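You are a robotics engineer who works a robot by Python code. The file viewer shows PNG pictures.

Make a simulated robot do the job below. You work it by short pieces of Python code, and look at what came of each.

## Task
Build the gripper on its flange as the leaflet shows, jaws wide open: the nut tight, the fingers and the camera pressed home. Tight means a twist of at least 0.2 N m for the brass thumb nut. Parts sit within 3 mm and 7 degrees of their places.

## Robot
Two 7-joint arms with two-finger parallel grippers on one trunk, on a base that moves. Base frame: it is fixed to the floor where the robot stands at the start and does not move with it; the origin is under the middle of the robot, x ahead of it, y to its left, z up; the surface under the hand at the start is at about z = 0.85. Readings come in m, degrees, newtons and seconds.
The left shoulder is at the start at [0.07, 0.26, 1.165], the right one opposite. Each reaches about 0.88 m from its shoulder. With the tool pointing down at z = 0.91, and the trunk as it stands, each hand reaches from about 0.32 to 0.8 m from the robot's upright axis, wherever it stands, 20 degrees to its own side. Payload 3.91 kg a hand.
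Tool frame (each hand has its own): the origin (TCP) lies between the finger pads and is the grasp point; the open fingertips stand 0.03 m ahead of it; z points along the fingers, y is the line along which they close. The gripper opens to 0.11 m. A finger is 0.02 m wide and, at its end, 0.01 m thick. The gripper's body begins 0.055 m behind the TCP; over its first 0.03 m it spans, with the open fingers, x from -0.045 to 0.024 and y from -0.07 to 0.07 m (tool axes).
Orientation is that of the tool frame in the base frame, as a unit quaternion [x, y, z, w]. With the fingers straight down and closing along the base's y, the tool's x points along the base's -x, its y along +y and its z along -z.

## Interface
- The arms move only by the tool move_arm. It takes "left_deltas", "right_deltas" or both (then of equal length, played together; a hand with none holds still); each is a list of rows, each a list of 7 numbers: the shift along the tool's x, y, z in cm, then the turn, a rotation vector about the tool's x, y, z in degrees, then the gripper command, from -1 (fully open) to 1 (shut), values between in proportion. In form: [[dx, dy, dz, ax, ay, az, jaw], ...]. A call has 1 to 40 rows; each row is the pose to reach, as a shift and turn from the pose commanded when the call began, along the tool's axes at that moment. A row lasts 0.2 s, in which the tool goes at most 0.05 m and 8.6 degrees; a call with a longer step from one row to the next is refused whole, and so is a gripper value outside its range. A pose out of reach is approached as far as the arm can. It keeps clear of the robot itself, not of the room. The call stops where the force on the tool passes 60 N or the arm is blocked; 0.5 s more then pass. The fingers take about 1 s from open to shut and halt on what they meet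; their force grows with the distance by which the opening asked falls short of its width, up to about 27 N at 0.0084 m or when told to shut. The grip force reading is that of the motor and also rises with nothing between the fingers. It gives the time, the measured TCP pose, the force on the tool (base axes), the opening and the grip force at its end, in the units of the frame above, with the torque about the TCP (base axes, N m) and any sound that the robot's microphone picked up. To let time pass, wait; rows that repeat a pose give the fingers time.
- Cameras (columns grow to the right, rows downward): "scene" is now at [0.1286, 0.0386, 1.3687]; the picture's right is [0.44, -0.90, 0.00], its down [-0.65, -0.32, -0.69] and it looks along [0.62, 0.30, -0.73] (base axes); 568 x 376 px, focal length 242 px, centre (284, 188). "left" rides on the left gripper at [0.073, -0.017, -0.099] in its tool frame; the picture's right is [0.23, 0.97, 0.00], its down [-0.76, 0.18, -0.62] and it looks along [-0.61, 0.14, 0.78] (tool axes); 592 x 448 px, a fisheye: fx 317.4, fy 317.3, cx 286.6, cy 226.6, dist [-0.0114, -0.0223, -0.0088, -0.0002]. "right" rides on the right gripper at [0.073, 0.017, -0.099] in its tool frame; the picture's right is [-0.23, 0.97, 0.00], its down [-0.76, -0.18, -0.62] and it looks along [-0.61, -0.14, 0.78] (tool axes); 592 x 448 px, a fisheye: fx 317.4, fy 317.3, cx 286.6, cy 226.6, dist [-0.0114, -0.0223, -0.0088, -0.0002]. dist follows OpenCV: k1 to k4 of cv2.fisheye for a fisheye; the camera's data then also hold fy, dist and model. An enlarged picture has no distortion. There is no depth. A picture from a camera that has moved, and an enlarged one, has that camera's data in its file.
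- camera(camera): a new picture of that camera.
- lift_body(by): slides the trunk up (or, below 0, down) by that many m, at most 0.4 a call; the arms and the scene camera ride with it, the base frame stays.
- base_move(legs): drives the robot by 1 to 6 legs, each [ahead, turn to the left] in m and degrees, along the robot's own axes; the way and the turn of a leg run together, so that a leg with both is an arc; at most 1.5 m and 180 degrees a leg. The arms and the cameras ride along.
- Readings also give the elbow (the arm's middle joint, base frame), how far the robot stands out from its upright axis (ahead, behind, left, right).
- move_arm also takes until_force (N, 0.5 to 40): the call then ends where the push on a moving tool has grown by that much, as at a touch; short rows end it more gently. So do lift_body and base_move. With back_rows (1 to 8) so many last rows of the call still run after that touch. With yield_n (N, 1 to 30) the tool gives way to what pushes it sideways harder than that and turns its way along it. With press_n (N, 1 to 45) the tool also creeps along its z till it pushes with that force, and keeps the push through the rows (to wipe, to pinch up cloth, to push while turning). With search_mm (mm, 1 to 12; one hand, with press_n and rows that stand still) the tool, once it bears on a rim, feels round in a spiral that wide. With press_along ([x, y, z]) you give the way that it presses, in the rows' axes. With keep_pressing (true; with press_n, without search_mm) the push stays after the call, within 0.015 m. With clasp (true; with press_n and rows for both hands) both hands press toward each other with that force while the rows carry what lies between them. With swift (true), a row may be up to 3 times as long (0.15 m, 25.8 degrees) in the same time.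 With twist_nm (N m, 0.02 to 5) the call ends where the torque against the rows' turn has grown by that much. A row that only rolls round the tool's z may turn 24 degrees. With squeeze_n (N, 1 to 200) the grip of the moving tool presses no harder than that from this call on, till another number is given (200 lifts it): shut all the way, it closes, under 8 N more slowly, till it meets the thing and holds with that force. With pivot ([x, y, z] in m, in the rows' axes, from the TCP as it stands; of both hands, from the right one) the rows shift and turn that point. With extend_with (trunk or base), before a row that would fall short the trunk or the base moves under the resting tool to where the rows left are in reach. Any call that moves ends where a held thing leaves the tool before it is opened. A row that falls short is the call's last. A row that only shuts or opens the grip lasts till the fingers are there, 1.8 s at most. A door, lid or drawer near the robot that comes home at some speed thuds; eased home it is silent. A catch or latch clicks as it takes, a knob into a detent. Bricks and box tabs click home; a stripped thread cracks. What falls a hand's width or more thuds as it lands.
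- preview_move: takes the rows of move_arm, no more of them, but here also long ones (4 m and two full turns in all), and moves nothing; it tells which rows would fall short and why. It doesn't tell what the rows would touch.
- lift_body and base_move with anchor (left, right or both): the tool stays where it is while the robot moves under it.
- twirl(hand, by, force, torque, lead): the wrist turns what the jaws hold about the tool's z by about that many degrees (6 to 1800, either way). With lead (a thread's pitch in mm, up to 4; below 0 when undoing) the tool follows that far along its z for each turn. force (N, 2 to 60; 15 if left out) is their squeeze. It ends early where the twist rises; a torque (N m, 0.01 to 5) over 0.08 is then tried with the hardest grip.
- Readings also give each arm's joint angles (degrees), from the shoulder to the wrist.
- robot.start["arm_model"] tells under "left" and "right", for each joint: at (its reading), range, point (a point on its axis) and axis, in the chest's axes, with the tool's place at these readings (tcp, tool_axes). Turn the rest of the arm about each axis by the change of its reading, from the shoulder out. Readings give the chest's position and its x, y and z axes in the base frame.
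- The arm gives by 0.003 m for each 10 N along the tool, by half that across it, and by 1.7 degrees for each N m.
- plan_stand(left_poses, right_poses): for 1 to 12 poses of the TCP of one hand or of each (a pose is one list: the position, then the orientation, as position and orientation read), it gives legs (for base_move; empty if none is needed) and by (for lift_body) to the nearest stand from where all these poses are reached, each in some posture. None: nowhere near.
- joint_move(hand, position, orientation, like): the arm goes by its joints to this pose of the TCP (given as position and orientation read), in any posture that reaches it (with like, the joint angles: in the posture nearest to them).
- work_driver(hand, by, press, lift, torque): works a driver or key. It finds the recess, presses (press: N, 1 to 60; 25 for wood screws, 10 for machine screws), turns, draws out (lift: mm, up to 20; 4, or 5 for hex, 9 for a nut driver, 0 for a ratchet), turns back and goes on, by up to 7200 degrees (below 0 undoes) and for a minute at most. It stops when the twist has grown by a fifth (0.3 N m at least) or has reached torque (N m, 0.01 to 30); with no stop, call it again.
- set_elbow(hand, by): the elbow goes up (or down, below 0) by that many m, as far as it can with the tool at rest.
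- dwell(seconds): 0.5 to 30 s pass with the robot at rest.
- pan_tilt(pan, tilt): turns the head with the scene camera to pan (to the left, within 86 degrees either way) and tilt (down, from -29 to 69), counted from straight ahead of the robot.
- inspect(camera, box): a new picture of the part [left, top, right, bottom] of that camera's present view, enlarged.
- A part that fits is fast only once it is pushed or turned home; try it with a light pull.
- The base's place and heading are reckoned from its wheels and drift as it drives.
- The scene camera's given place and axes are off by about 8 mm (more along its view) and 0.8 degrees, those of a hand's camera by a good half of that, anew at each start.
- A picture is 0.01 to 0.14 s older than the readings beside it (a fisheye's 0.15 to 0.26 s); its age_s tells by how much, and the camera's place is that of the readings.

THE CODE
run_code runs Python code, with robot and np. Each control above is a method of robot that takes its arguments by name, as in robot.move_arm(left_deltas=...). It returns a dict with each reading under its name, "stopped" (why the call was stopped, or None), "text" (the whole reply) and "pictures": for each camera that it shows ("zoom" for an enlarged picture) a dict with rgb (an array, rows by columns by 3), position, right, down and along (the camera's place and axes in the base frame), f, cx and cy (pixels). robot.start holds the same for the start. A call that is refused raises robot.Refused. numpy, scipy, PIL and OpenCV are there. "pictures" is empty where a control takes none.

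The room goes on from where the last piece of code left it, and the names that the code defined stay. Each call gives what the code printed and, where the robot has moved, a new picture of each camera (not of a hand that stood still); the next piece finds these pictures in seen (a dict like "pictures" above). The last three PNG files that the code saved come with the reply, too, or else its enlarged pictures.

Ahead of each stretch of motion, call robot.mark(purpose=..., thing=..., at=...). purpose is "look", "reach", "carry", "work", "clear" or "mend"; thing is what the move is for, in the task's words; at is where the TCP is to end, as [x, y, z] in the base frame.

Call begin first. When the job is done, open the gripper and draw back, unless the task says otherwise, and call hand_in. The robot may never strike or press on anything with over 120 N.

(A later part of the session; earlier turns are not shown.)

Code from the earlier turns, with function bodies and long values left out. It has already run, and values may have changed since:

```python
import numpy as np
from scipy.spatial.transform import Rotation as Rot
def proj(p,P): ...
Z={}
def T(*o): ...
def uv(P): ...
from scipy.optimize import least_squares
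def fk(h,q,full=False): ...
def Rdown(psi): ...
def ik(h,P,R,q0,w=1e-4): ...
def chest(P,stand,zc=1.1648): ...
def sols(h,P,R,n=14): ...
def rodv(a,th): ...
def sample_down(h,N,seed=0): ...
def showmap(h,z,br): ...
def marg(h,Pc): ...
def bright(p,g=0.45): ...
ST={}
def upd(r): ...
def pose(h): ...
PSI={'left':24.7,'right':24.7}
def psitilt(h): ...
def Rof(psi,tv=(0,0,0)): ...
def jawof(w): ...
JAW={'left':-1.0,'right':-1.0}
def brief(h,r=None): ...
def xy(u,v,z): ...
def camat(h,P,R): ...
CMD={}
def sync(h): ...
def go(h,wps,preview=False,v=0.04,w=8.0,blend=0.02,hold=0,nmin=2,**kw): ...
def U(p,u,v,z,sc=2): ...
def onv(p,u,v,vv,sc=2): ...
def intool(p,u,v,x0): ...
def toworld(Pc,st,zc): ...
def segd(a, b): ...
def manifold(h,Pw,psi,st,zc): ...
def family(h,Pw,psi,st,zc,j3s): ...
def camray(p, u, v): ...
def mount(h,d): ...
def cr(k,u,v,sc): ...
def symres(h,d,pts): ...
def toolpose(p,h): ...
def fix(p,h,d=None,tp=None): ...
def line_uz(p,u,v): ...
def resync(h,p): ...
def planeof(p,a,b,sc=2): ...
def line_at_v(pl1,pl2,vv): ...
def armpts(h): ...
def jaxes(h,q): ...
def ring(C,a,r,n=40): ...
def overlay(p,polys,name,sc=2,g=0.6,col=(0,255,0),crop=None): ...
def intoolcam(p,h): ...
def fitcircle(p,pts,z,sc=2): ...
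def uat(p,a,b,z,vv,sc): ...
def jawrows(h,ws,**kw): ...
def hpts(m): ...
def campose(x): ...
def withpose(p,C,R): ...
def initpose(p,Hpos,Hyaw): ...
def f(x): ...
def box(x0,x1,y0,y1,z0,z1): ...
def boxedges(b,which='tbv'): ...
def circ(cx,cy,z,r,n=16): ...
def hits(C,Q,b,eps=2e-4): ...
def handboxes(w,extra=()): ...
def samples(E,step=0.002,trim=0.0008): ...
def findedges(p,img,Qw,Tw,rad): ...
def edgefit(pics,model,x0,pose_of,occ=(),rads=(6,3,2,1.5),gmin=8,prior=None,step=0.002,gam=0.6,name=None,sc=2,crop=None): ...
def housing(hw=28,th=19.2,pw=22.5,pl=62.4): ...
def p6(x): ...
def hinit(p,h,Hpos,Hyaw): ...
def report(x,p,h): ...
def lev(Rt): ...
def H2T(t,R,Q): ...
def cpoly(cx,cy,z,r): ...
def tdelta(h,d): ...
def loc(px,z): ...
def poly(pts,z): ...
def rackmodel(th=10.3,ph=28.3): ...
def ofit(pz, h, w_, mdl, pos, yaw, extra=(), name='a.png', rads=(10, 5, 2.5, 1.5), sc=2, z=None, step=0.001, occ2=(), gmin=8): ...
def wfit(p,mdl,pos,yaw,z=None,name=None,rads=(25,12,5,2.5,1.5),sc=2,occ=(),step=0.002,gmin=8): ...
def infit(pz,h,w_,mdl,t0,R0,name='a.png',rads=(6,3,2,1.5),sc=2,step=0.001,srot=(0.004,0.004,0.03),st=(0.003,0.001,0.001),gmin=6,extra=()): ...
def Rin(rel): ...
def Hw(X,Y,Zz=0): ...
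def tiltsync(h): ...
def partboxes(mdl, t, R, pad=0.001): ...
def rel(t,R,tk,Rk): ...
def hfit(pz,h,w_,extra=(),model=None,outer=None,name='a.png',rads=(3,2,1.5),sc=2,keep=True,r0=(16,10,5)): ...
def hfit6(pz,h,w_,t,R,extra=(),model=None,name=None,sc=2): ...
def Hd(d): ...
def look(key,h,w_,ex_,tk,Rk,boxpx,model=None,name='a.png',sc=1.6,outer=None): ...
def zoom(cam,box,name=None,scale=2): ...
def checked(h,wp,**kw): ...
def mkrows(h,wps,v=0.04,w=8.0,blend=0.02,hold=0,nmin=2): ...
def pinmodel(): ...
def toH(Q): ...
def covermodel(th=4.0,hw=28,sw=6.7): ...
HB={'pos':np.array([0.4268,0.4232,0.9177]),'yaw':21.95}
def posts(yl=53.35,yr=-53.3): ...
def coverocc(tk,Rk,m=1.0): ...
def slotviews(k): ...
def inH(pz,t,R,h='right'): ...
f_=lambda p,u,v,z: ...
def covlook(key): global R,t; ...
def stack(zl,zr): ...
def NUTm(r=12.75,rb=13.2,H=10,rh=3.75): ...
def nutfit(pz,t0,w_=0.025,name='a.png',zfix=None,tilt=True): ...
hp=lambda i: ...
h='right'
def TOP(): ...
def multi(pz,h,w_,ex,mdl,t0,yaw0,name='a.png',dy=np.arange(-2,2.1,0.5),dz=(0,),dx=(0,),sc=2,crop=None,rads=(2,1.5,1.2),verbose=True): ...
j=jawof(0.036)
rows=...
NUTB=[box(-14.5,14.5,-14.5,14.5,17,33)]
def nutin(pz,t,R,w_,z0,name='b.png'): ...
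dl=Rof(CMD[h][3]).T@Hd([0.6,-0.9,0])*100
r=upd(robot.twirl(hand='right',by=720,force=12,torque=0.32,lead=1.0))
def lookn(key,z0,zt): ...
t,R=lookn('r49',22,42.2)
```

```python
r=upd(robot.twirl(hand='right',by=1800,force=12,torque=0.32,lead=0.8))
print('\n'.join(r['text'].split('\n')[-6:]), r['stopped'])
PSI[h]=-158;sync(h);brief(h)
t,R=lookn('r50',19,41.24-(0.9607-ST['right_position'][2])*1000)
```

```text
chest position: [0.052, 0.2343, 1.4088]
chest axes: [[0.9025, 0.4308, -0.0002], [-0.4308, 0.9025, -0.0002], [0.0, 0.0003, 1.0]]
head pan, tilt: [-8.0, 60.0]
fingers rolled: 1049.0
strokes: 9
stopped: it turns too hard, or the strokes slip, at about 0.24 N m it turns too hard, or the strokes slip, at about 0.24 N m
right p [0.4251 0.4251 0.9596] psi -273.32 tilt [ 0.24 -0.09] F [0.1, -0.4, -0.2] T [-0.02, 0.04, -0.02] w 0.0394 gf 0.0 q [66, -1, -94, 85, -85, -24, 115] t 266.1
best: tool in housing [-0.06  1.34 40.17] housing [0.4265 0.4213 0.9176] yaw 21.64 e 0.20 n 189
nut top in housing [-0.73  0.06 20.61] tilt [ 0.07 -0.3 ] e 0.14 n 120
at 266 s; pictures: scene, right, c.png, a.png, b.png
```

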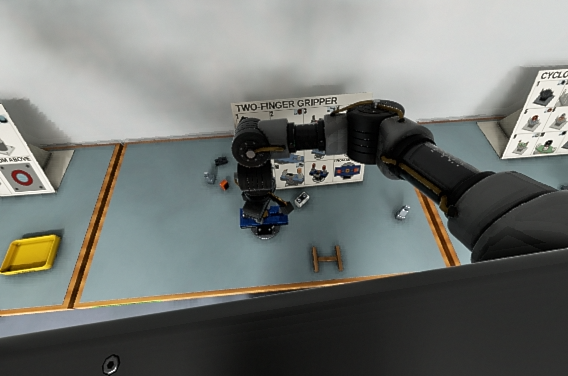

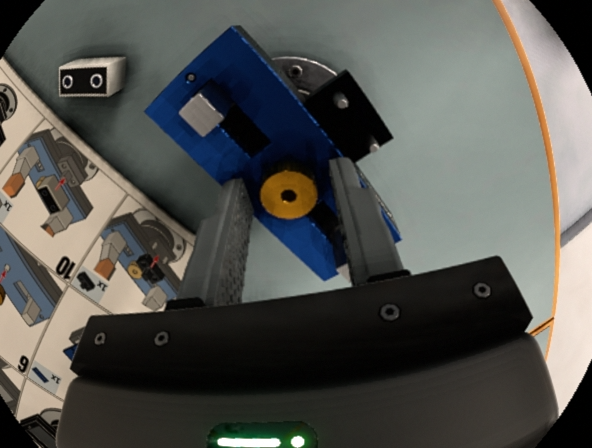

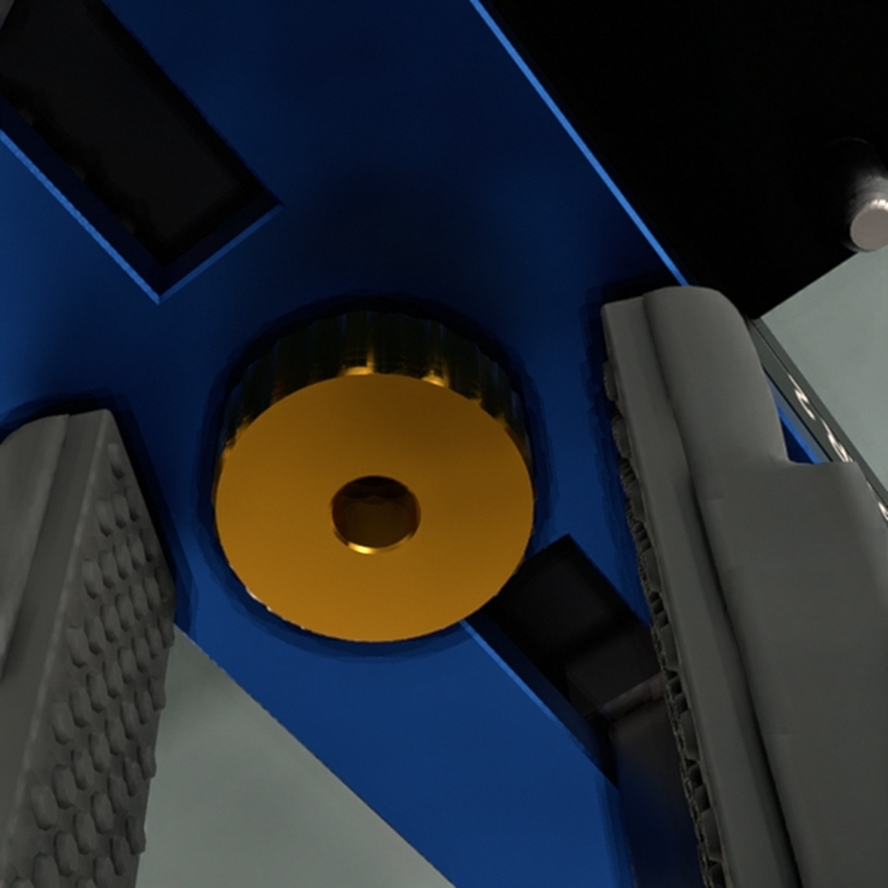

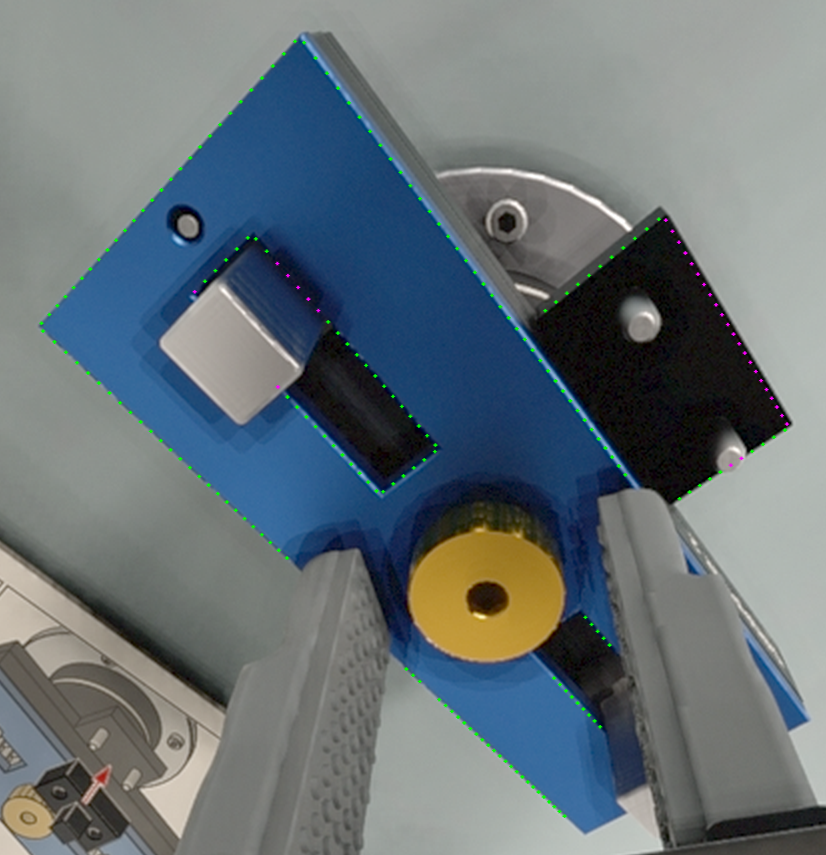

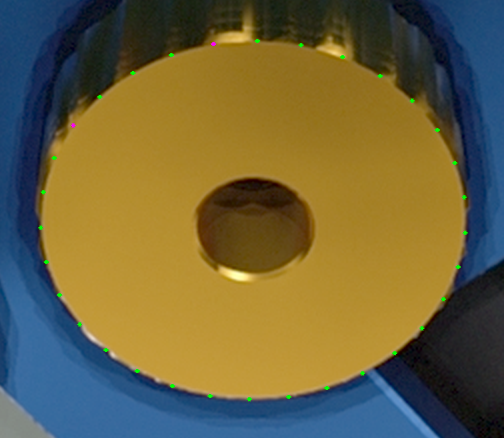

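```python
p=intoolcam(Z['r50n'],'right');occ=[(np.zeros(3),np.eye(3),handboxes(0.0394))]
x,sd,e,n=edgefit([p],lambda x:(circ(0,0,0,12.7,32),[box(-9,9,-9,9,0.5,10)]),np.r_[0.001,0,0.020],lambda x:(x[:3],np.eye(3)),occ,rads=(25,12,6,3,2,1.5),name='b.png',step=0.0005,gmin=4)
print(np.round(x*1000,2),e,n)
t,R=multi(Z['r50'],'right',0.0394,NUTB,TOP(),t,21.75,name='a.png',sc=2.0,dz=(-1,0,1),dx=(-1,-0.5,0,0.5,1),dy=(-0.75,0,0.75),verbose=False)
print(t*1000);nutin(Z['r50n'],t,R,0.0394,20,name=None)
print(robot.preview_move(right_deltas=[[0,0,0,0,0,40,-0.3]])['text'])
```

```text
[ 1.49  0.05 19.61] 0.16573568438785263 120
best: tool in housing [-0.06  1.34 40.17] housing [0.4265 0.4213 0.9176] yaw 21.64 e 0.20 n 189
[ 1.3508 -0.6497 40.1628]
nut top in housing [-0.73  0.06 20.61] tilt [ 0.07 -0.3 ] e 0.14 n 120
every row is in reach
at 266 s; pictures: scene, b.png, a.png
```

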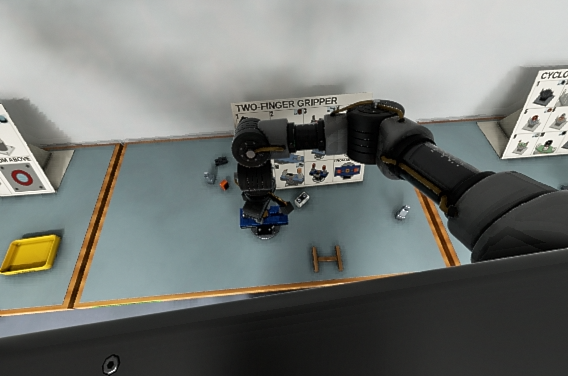

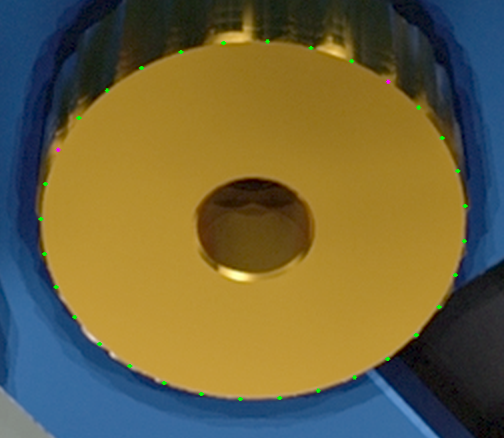

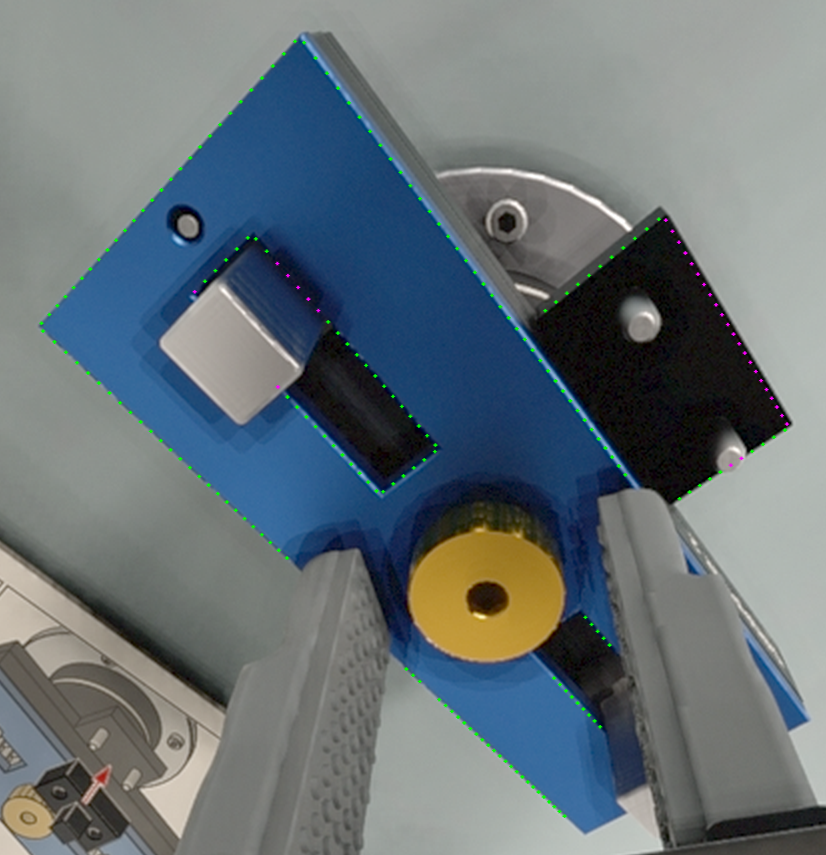

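```python
robot.mark(purpose='work',thing='brass thumb nut',at=CMD[h][:3].tolist())
Z['n_before']=Z['r50n']
r=jawrows('right',[0.0],squeeze_n=200)
rows=[[0,0,0,0,0,a,1] for a in np.arange(2.5,30.1,2.5)]
r=upd(robot.move_arm(right_deltas=rows,pivot=[0.0015,0,0],twist_nm=0.33));JAW[h]=1;sync(h);brief(h,r)
Z['r51n']=zoom('right',[225,130,375,243],'c.png',1.5)
```

```text
right p [0.4274 0.422  0.9582] psi -273.32 tilt [ 0.16 -0.  ] F [-1.4, -0.1, 0.6] T [0.04, 0.07, -0.01] w 0.0243 gf 27.5 q [66, -1, -94, 85, -85, -24, 115] t 266.9
   > right joints allow a turn about the tool's z of: [50.0, -310.0]
right p [0.4277 0.422  0.9581] psi -303.54 tilt [0.2  0.11] F [-1.2, 1.5, 0.2] T [0.01, -0.02, 0.17] w 0.0252 gf 27.0 q [74, -3, -108, 88, -72, -15, 150] t 270.9
   > right joints allow a turn about the tool's z of: [20.0, -340.0]
at 271 s; pictures: scene, right, c.png
```

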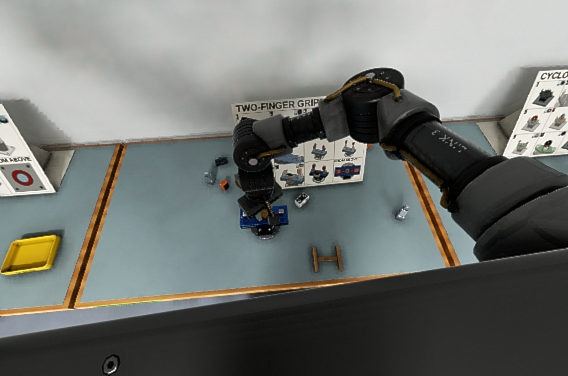

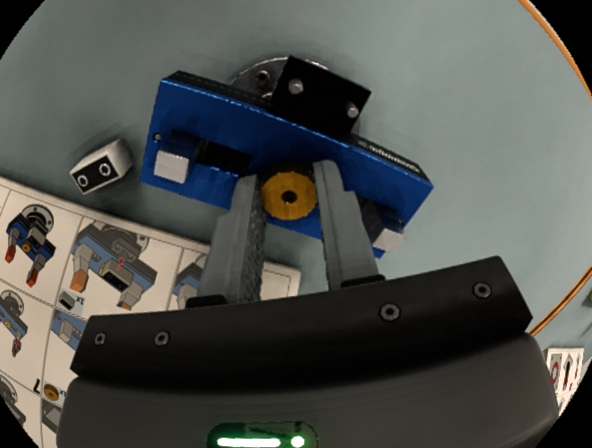

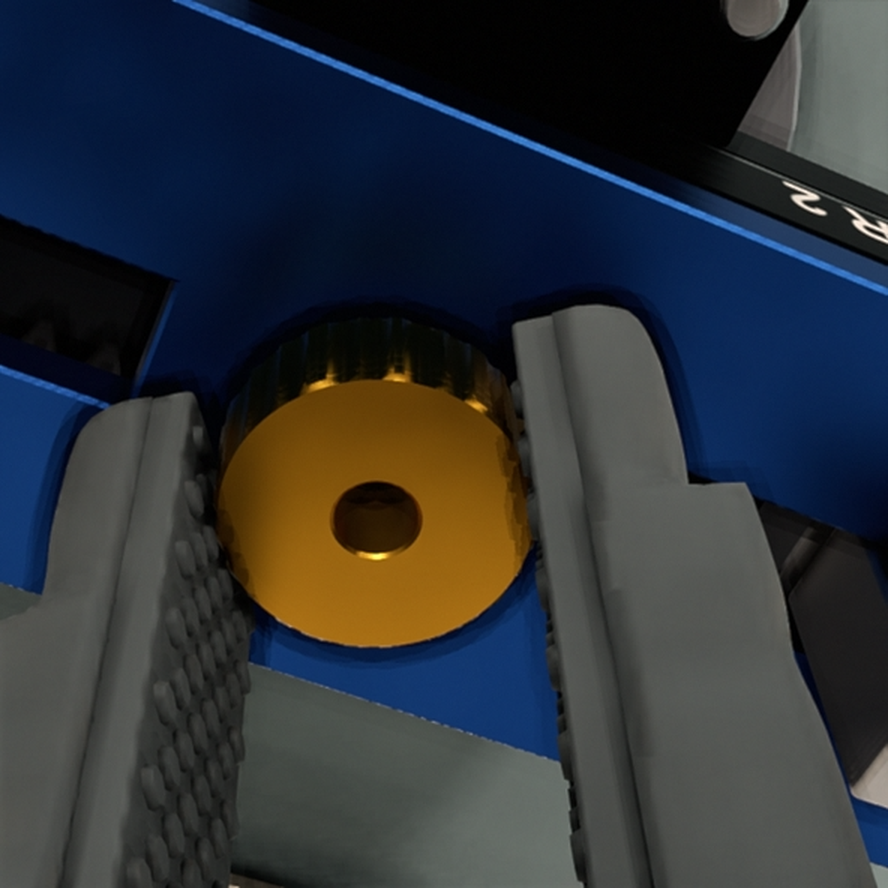

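```python
Z['leaf11']=zoom('scene',[306,160,338,188],'a.png',2)
Z['leaf7']=zoom('scene',[306,136,336,162],'b.png',2)
Z['r51']=zoom('right',[130,30,450,300])
t,R=multi(Z['r51'],'right',0.0252,NUTB,TOP(),np.array([0.0015,0,0.0395]),21.75,name='c.png',sc=2.0,dz=(-1,0,1),dx=(-1,0,1),dy=(-0.75,0,0.75),verbose=False)
nutin(Z['r51n'],t,R,0.0252,20,name=None)
```

```text
best: tool in housing [ 1.13  0.55 38.6 ] housing [0.4262 0.422  0.9197] yaw 20.48 e 0.21 n 235
nut top in housing [ 0.53  0.23 18.65] tilt [ 0.15 -0.85] e 0.17 n 88
at 271 s; pictures: a.png, b.png, c.png
```

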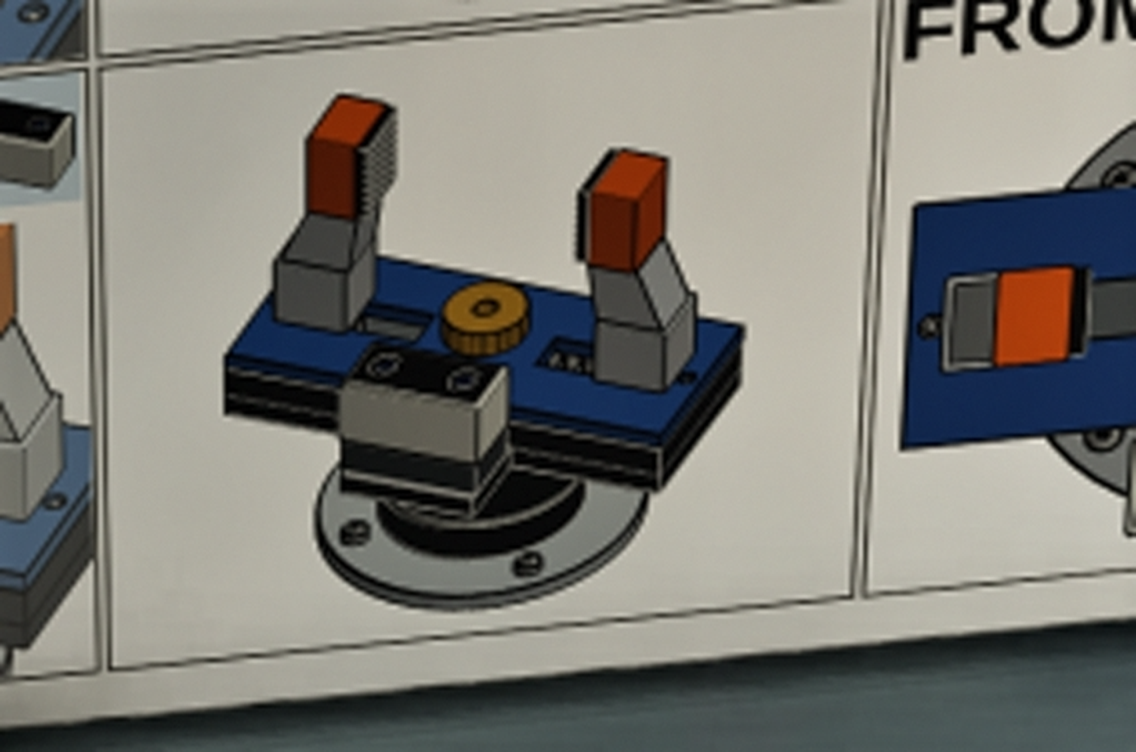

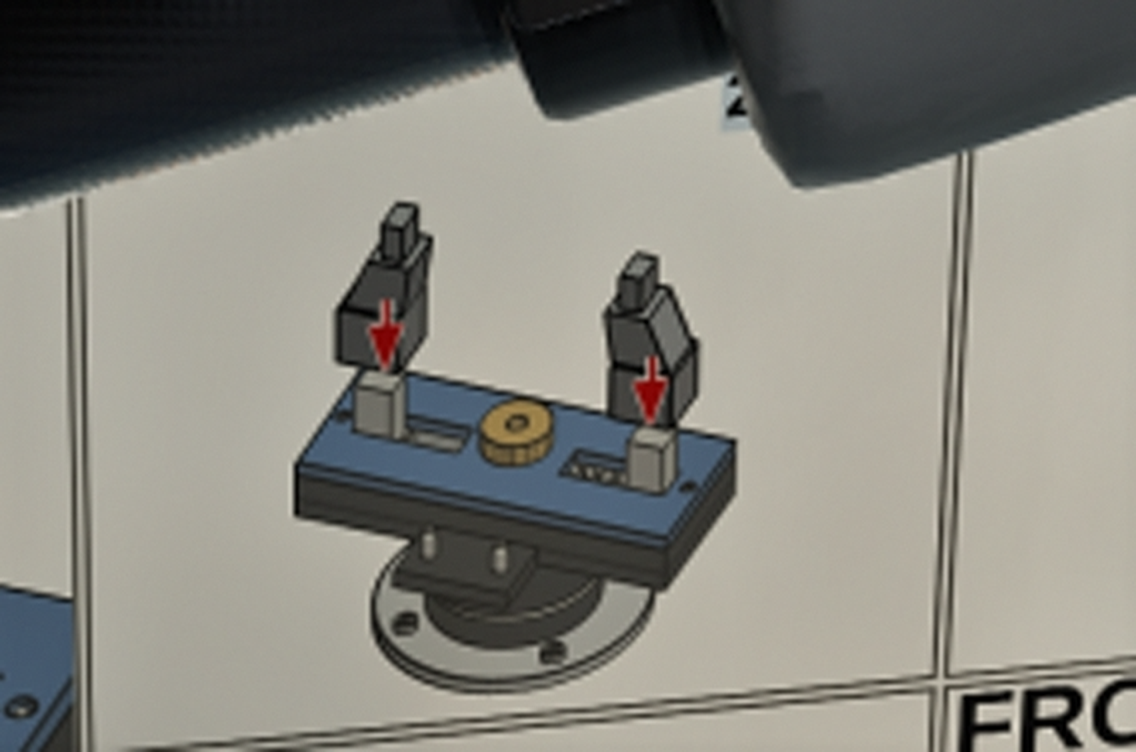

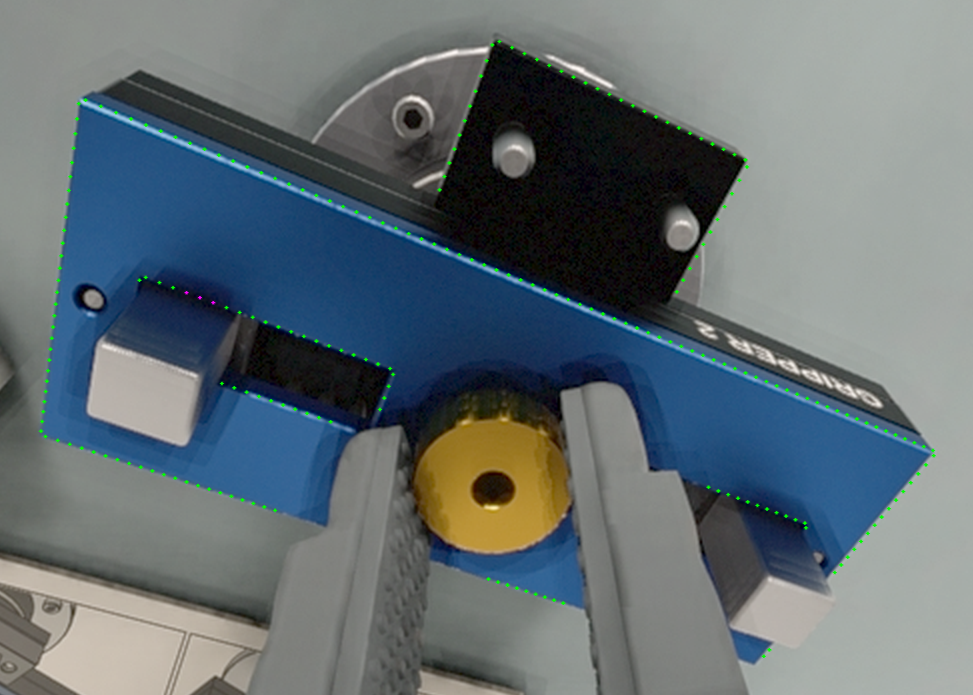

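```python
rows=[[0,0,0,0,0,a,1] for a in (2,4.5,7,9.5,12,14.5,17)]
r=upd(robot.move_arm(right_deltas=rows,pivot=[0.0015,0,0],twist_nm=0.06));sync(h);brief(h,r)
Z['r52n']=zoom('right',[225,130,375,243],'c.png',1.5)
```

```text
right p [0.4264 0.4253 0.9584] psi -318.06 tilt [0.39 0.27] F [-1.2, 2.3, -0.3] T [-0.01, -0.01, -0.09] w 0.0243 gf 26.9 q [73, -2, -105, 87, -74, -16, 163] t 272.8
   > right joints allow a turn about the tool's z of: [10.0, -350.0]
   > stopped in row 7 (right hand): the torque grew by the amount asked; the commanded pose is now the measured one
at 273 s; pictures: scene, right, c.png
```

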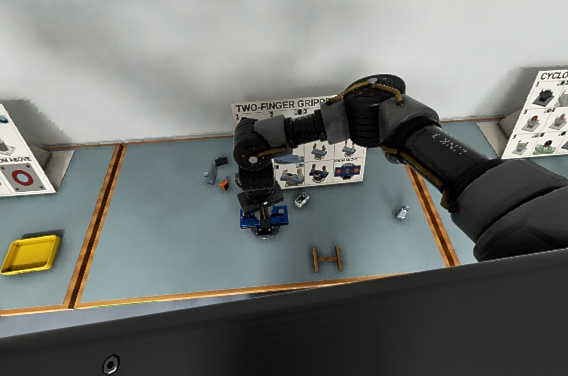

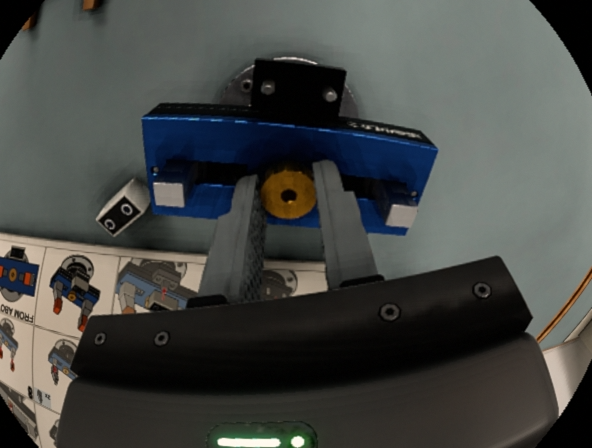

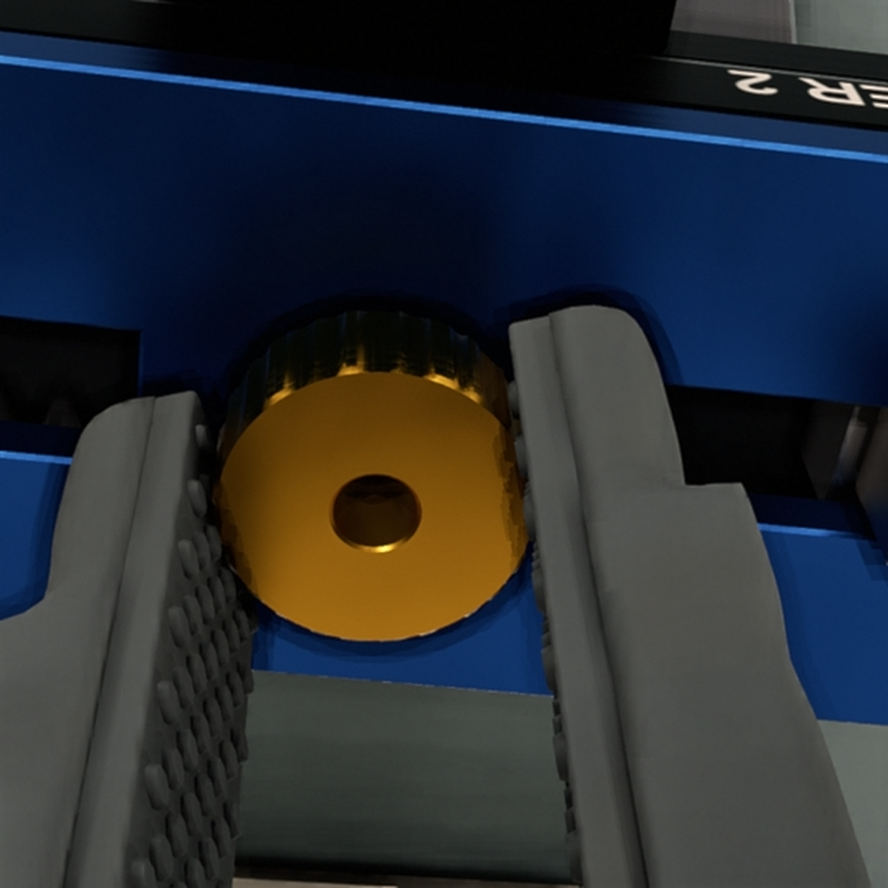

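```python
rows=[[0,0,0,0,0,a,1] for a in (2.5,5,7)]
print(robot.preview_move(right_deltas=rows)['text'])
r=upd(robot.move_arm(right_deltas=rows,pivot=[0.0015,0,0]));sync(h);brief(h,r)
```

```text
every row is in reach
right p [0.426  0.4249 0.9584] psi -324.11 tilt [0.47 0.03] F [-0.6, 0.9, 0.8] T [0.04, 0.0, 0.31] w 0.0246 gf 27.2 q [72, -2, -104, 87, -75, -17, 169] t 273.6
   > right joints allow a turn about the tool's z of: [0.0, -360.0]
at 274 s; pictures: scene, right
```

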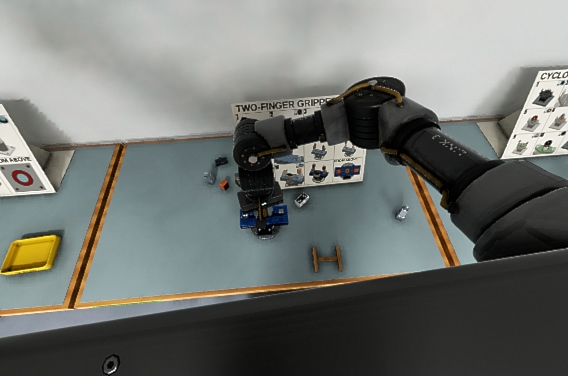

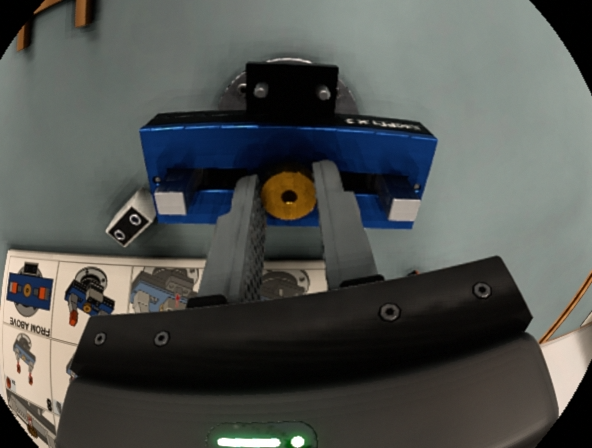

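```python
Z['s53f2']=zoom('scene',[388,200,418,224],'a.png',2)
Z['s53L']=zoom('scene',[192,150,242,194],'b.png',2)
Z['l53']=zoom('left',[95,105,150,175],'c.png',2)
print(Z['s53f2']['position'],Z['l53']['position'])
```

```text
[0.1658 0.2769 1.5947] [0.0994 0.8103 1.5129]
at 274 s; pictures: a.png, b.png, c.png
```

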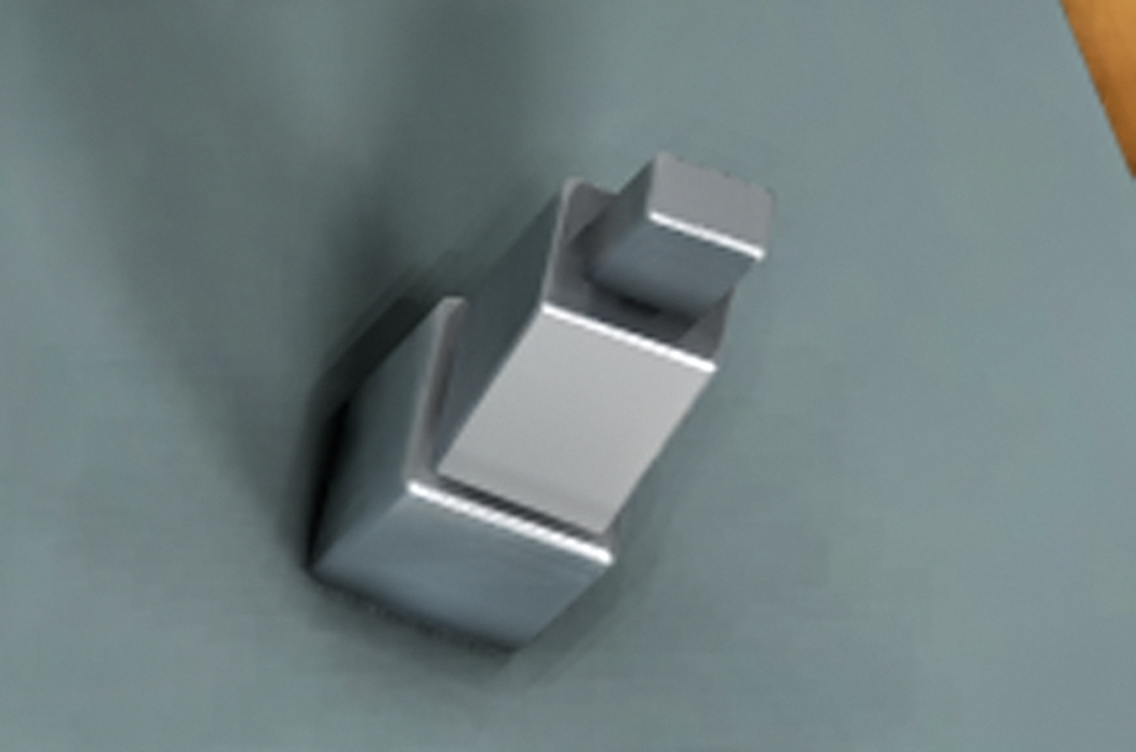

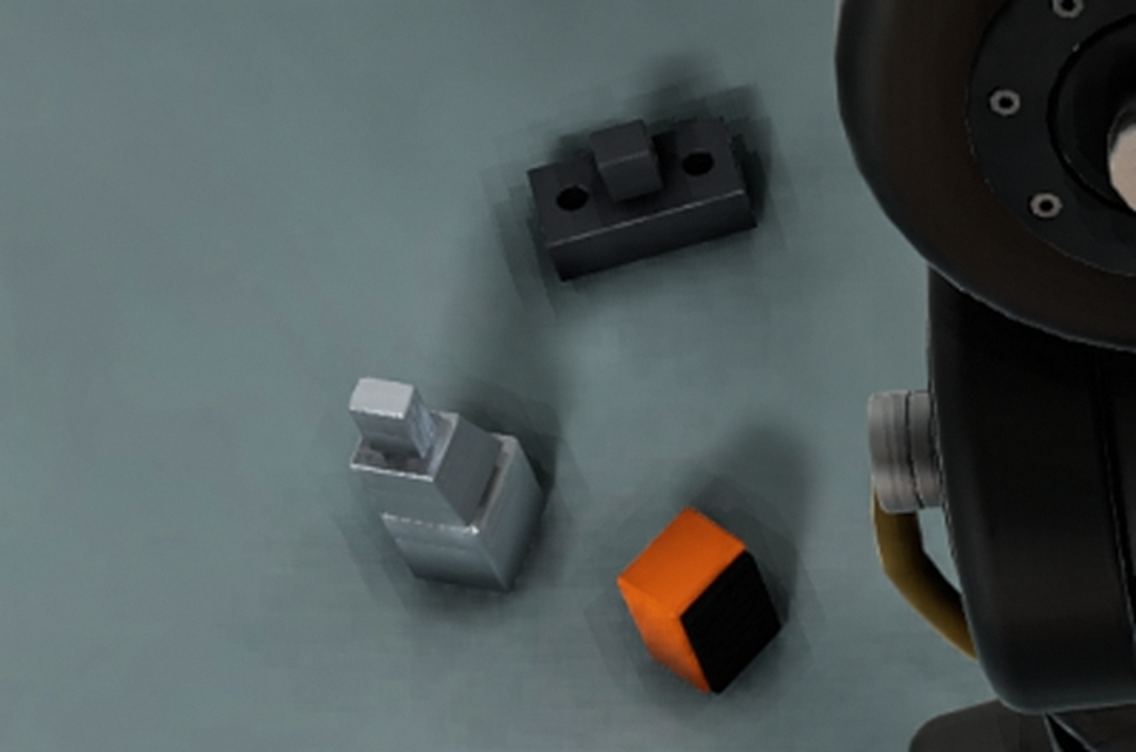

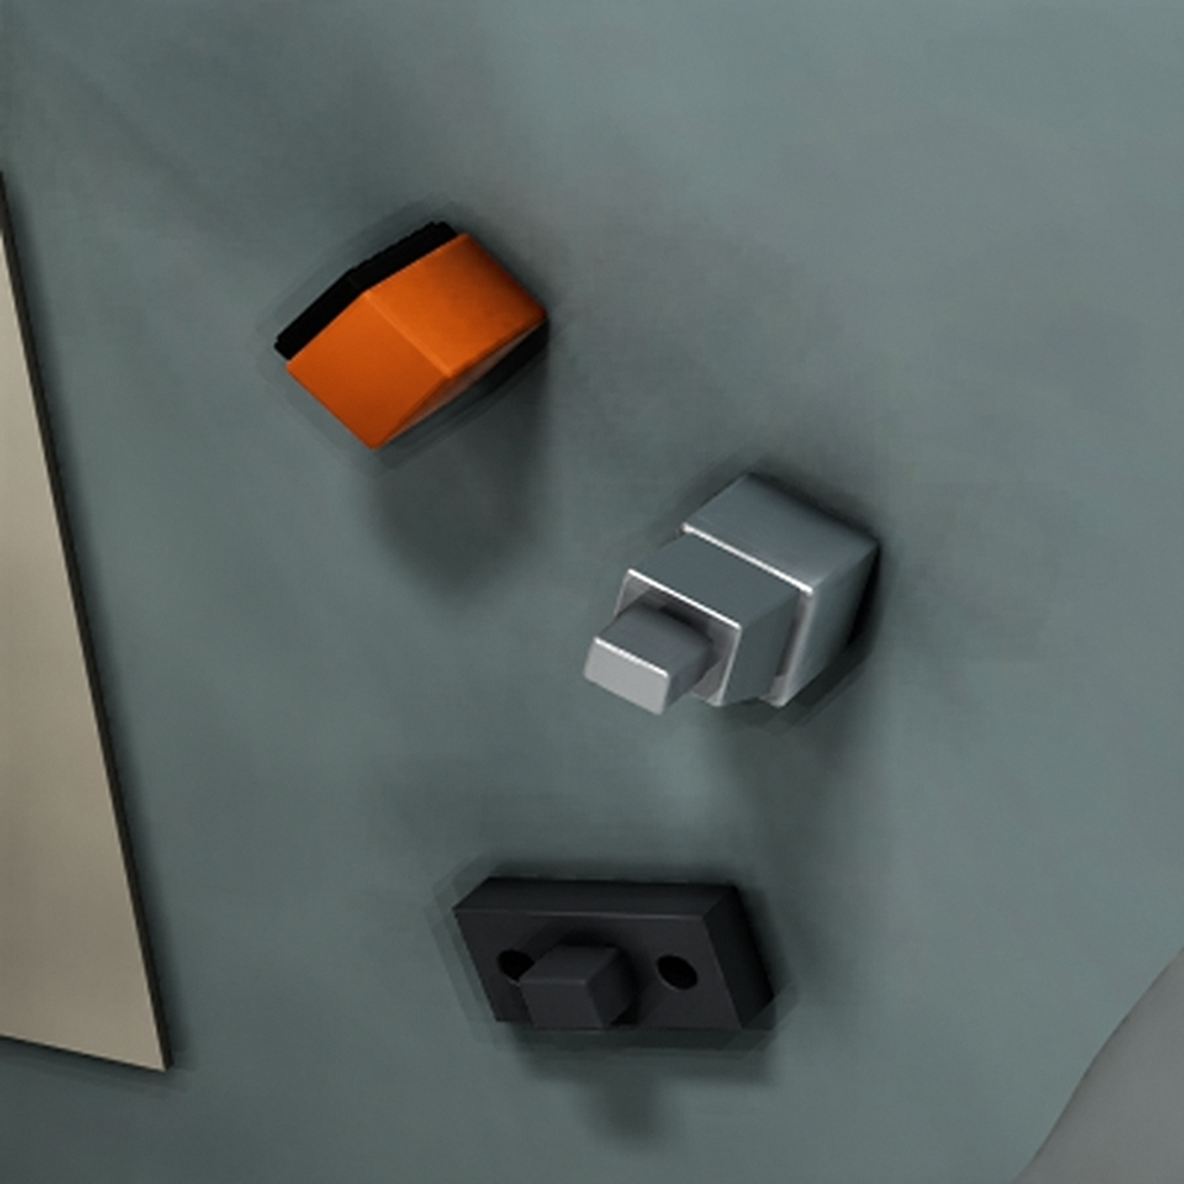

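```python
names='a b h1 xa xb c xc xd h2 xe xf d h3'.split()
def FP(s):
    a,b,h1,xa,xb,c,xc,xd,h2,xe,xf,d,h3=s;o={}
    for sx,nx in((-1,'m'),(1,'p')):
        for sy,ny in((-1,'m'),(1,'p')):
            o['B'+nx+ny]=(sx*a,sy*b,0);o['T'+nx+ny]=(sx*a,sy*b,h1)
            o['U'+nx+ny]=(xa if sx<0 else xb,sy*c,h1);o['V'+nx+ny]=(xc if sx<0 else xd,sy*c,h2);o['P'+nx+ny]=(xe if sx<0 else xf,sy*d,h3)
    return {k:np.array(v)/1000. for k,v in o.items()}
obs=[(Z['s53f2'],dict(Bmp=(308,570),Bmm=(515,652),Tmp=(409,486),Tmm=(613,559),Tpp=(444,296),Ump=(439,471),Umm=(606,531),Vmp=(544,307),Vmm=(716,369),Vpp=(569,178),Pmp=(649,214),Pmm=(763,256),Ppp=(661,151),Ppm=(777,194))),
(Z['s53L'],dict(Bpm=(415,575),Bpp=(508,590),Bmp=(546,490),Tpm=(382,517),Tpp=(475,531),Tmp=(517,437),Vpm=(350,465),Vpp=(432,479),Vmp=(458,414),Ppm=(349,408),Ppp=(404,418),Pmp=(415,385),Pmm=(360,377))),
(Z['l53'],dict(Bpp=(750,474),Bpm=(881,545),Tpp=(683,527),Tpm=(813,590),Tmm=(780,707),Vpp=(630,570),Vpm=(741,626),Vmm=(720,707),Ppp=(598,638),Ppm=(670,674),Pmm=(660,714),Pmp=(583,678)))]
def res(x):
    F=FP(x[:13]);o=[]
    for i,(p,d) in enumerate(obs):
        px,py,yaw=x[13+3*i:16+3*i];R=Rot.from_euler('z',yaw,degrees=True).as_matrix()
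        for k,uv_ in d.items(): o+=list(proj(p,np.array([px/1000,py/1000,0.848])+R@F[k])*2-np.array(uv_))
    o.append((x[4]-x[0]+1)*0.5)
    return np.array(o)
x0=np.r_[11,10,22,-9,10,8,2,14,42,5,11,5,54,590,10,0,520,660,190,520,660,190]
s_=least_squares(res,x0);print(dict(zip(names,np.round(s_.x[:13],1))),np.round(s_.x[13:],1),np.std(s_.fun))
FS=s_.x[:13].copy()
```

```text
{'a': np.float64(11.6), 'b': np.float64(10.6), 'h1': np.float64(24.2), 'xa': np.float64(-8.9), 'xb': np.float64(10.6), 'c': np.float64(8.5), 'xc': np.float64(-0.9), 'xd': np.float64(14.8), 'h2': np.float64(48.2), 'xe': np.float64(3.3), 'xf': np.float64(10.9), 'd': np.float64(5.6), 'h3': np.float64(64.1)} [586.9   8.5  -5.9 524.6 663.6 187.2 524.2 670.1 186. ] 2.288749495026826
at 274 s; pictures: none, as the robot has not moved
```

```python
h='right'
CMD[h][4:7]=0
robot.mark(purpose='clear',thing='brass thumb nut',at=(CMD[h][:3]+[0,0,0.03]).tolist())
j=jawof(0.037)
p0=CMD[h][:3].copy()
F2=np.array([0.5865,0.0085,0.848]);yF2=-5.9
hov=F2+[0,0,0.045+0.030]
wp=[dict(p=p0+[0,0,0.035],v=0.02),dict(p=np.r_[p0[:2]*0.85+hov[:2]*0.15,1.005],psi=-305,v=0.04),dict(p=np.r_[hov[:2],0.975],psi=yF2-180,v=0.045),dict(p=hov,v=0.015)]
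JAW_=JAW[h];JAW[h]=j
rows,end,Y=mkrows(h,wp,hold=1);JAW[h]=JAW_
print(len(rows),robot.preview_move(right_deltas=rows)['text'])
# can the right hand reach the left parts from here?
def pq(P,psi): return list(map(float,np.r_[P,Rot.from_matrix(Rof(psi)).as_quat()]))
for nm,P,psi in [('finger1',[0.524,0.664,0.903],-173),('pad1',[0.51,0.61,0.885],-130),('bracket',[0.60,0.66,0.88],-250),('pad2',[0.85,0.155,0.885],-158)]:
    print(nm,'R',robot.plan_stand(right_poses=[pq(P,psi)])['text'].replace('\n',' '),'| L',robot.plan_stand(left_poses=[pq(P,psi)])['text'].replace('\n',' '))
```

```text
25 every row is in reach
finger1 R legs: [[0.0, 45.0], [0.2121, 0.0], [0.0, -45.0]] by: -0.1 | L legs: [[0.075, 0.0]] by: -0.1
pad1 R legs: [[0.0, 45.0], [0.2121, 0.0], [0.0, -45.0]] by: 0.0 | L legs: [] by: -0.2
bracket R legs: [[0.0, 45.0], [0.2121, 0.0], [0.0, -45.0]] by: -0.2 | L legs: [[0.15, 0.0]] by: -0.1
pad2 R legs: [[0.15, 0.0]] by: -0.1 | L legs: [[0.0, -63.4], [0.1677, 0.0], [0.0, 3.4]] by: -0.1
at 274 s; pictures: scene
```

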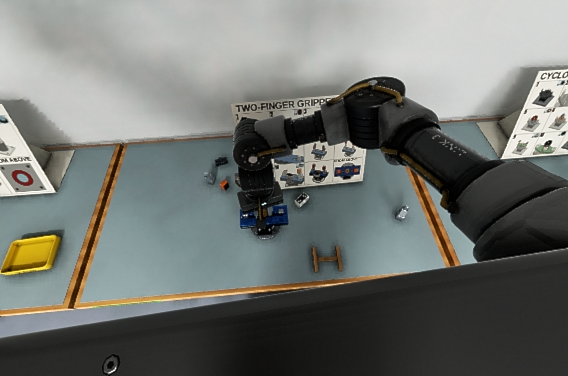

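```python
robot.mark(purpose='clear',thing='brass thumb nut',at=(p0+[0,0,0.035]).tolist())
jawrows(h,[0.037])
robot.mark(purpose='reach',thing='finger',at=(F2+[0,0,0.055]).tolist())
go(h,wp,hold=1)
def FING(s=None):
    F=FP(FS if s is None else s);E=[]
    ring=['mm','pm','pp','mp']
    for i in range(4):
        a,b=ring[i],ring[(i+1)%4]
        for L in 'BTVP': E.append(np.array([F[L+a],F[L+b]]))
        E.append(np.array([F['B'+a],F['T'+a]]));E.append(np.array([F['U'+a],F['V'+a]]))
        q=F['P'+a].copy();q[2]=F['V'+a][2];E.append(np.array([q,F['P'+a]]))
    a,b,h1,xa,xb,c,xc,xd,h2,xe,xf,d,h3=FS if s is None else s
    B=[box(-a,a,-b,b,0,h1),box(xe,xf,-d,d,h2,h3)]
    n=6
    for i in range(n):
        f0,f1=i/n,(i+1)/n
        B.append(box(xa+(xc-xa)*f1,xb+(xd-xb)*f0,-c,c,h1+(h2-h1)*f0,h1+(h2-h1)*f1))
    return E,B
Z['r54']=zoom('right',[215,105,375,265],'c.png',2)
o=ofit(Z['r54'],h,0.037,FING(),F2,yF2,name='a.png',rads=(25,12,6,3,2),z=0.848)
```

```text
right p [0.4267 0.4227 0.9585] psi -324.72 tilt [0.29 0.21] F [-0.6, -0.3, 0.0] T [0.04, -0.01, 0.0] w 0.0362 gf 0.1 q [72, -2, -104, 87, -76, -17, 169] t 274.4
   > right joints allow a turn about the tool's z of: [0.0, -360.0]
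cmd [   0.5865    0.0085    0.923  -185.9       0.        0.        0.    ] read-cmd mm [-2.8 -3.1 -1.6]
right p [0.5837 0.0054 0.9214] psi -186.54 tilt [0.49 0.55] F [0.3, 0.4, -0.7] T [-0.02, 0.03, 0.01] w 0.0362 gf 0.0 q [76, 60, -122, 104, -47, -16, -18] t 279.7
   > right joints allow a turn about the tool's z of: [190.0, -160.0]
in tool mm [ 4.2  -4.36 64.25] | base [0.5875 0.0089 0.8551] yaw -16.21 sd [0.1  0.03 0.2  2.05] e 1.04 n 225
at 280 s; pictures: scene, right, c.png, a.png
```

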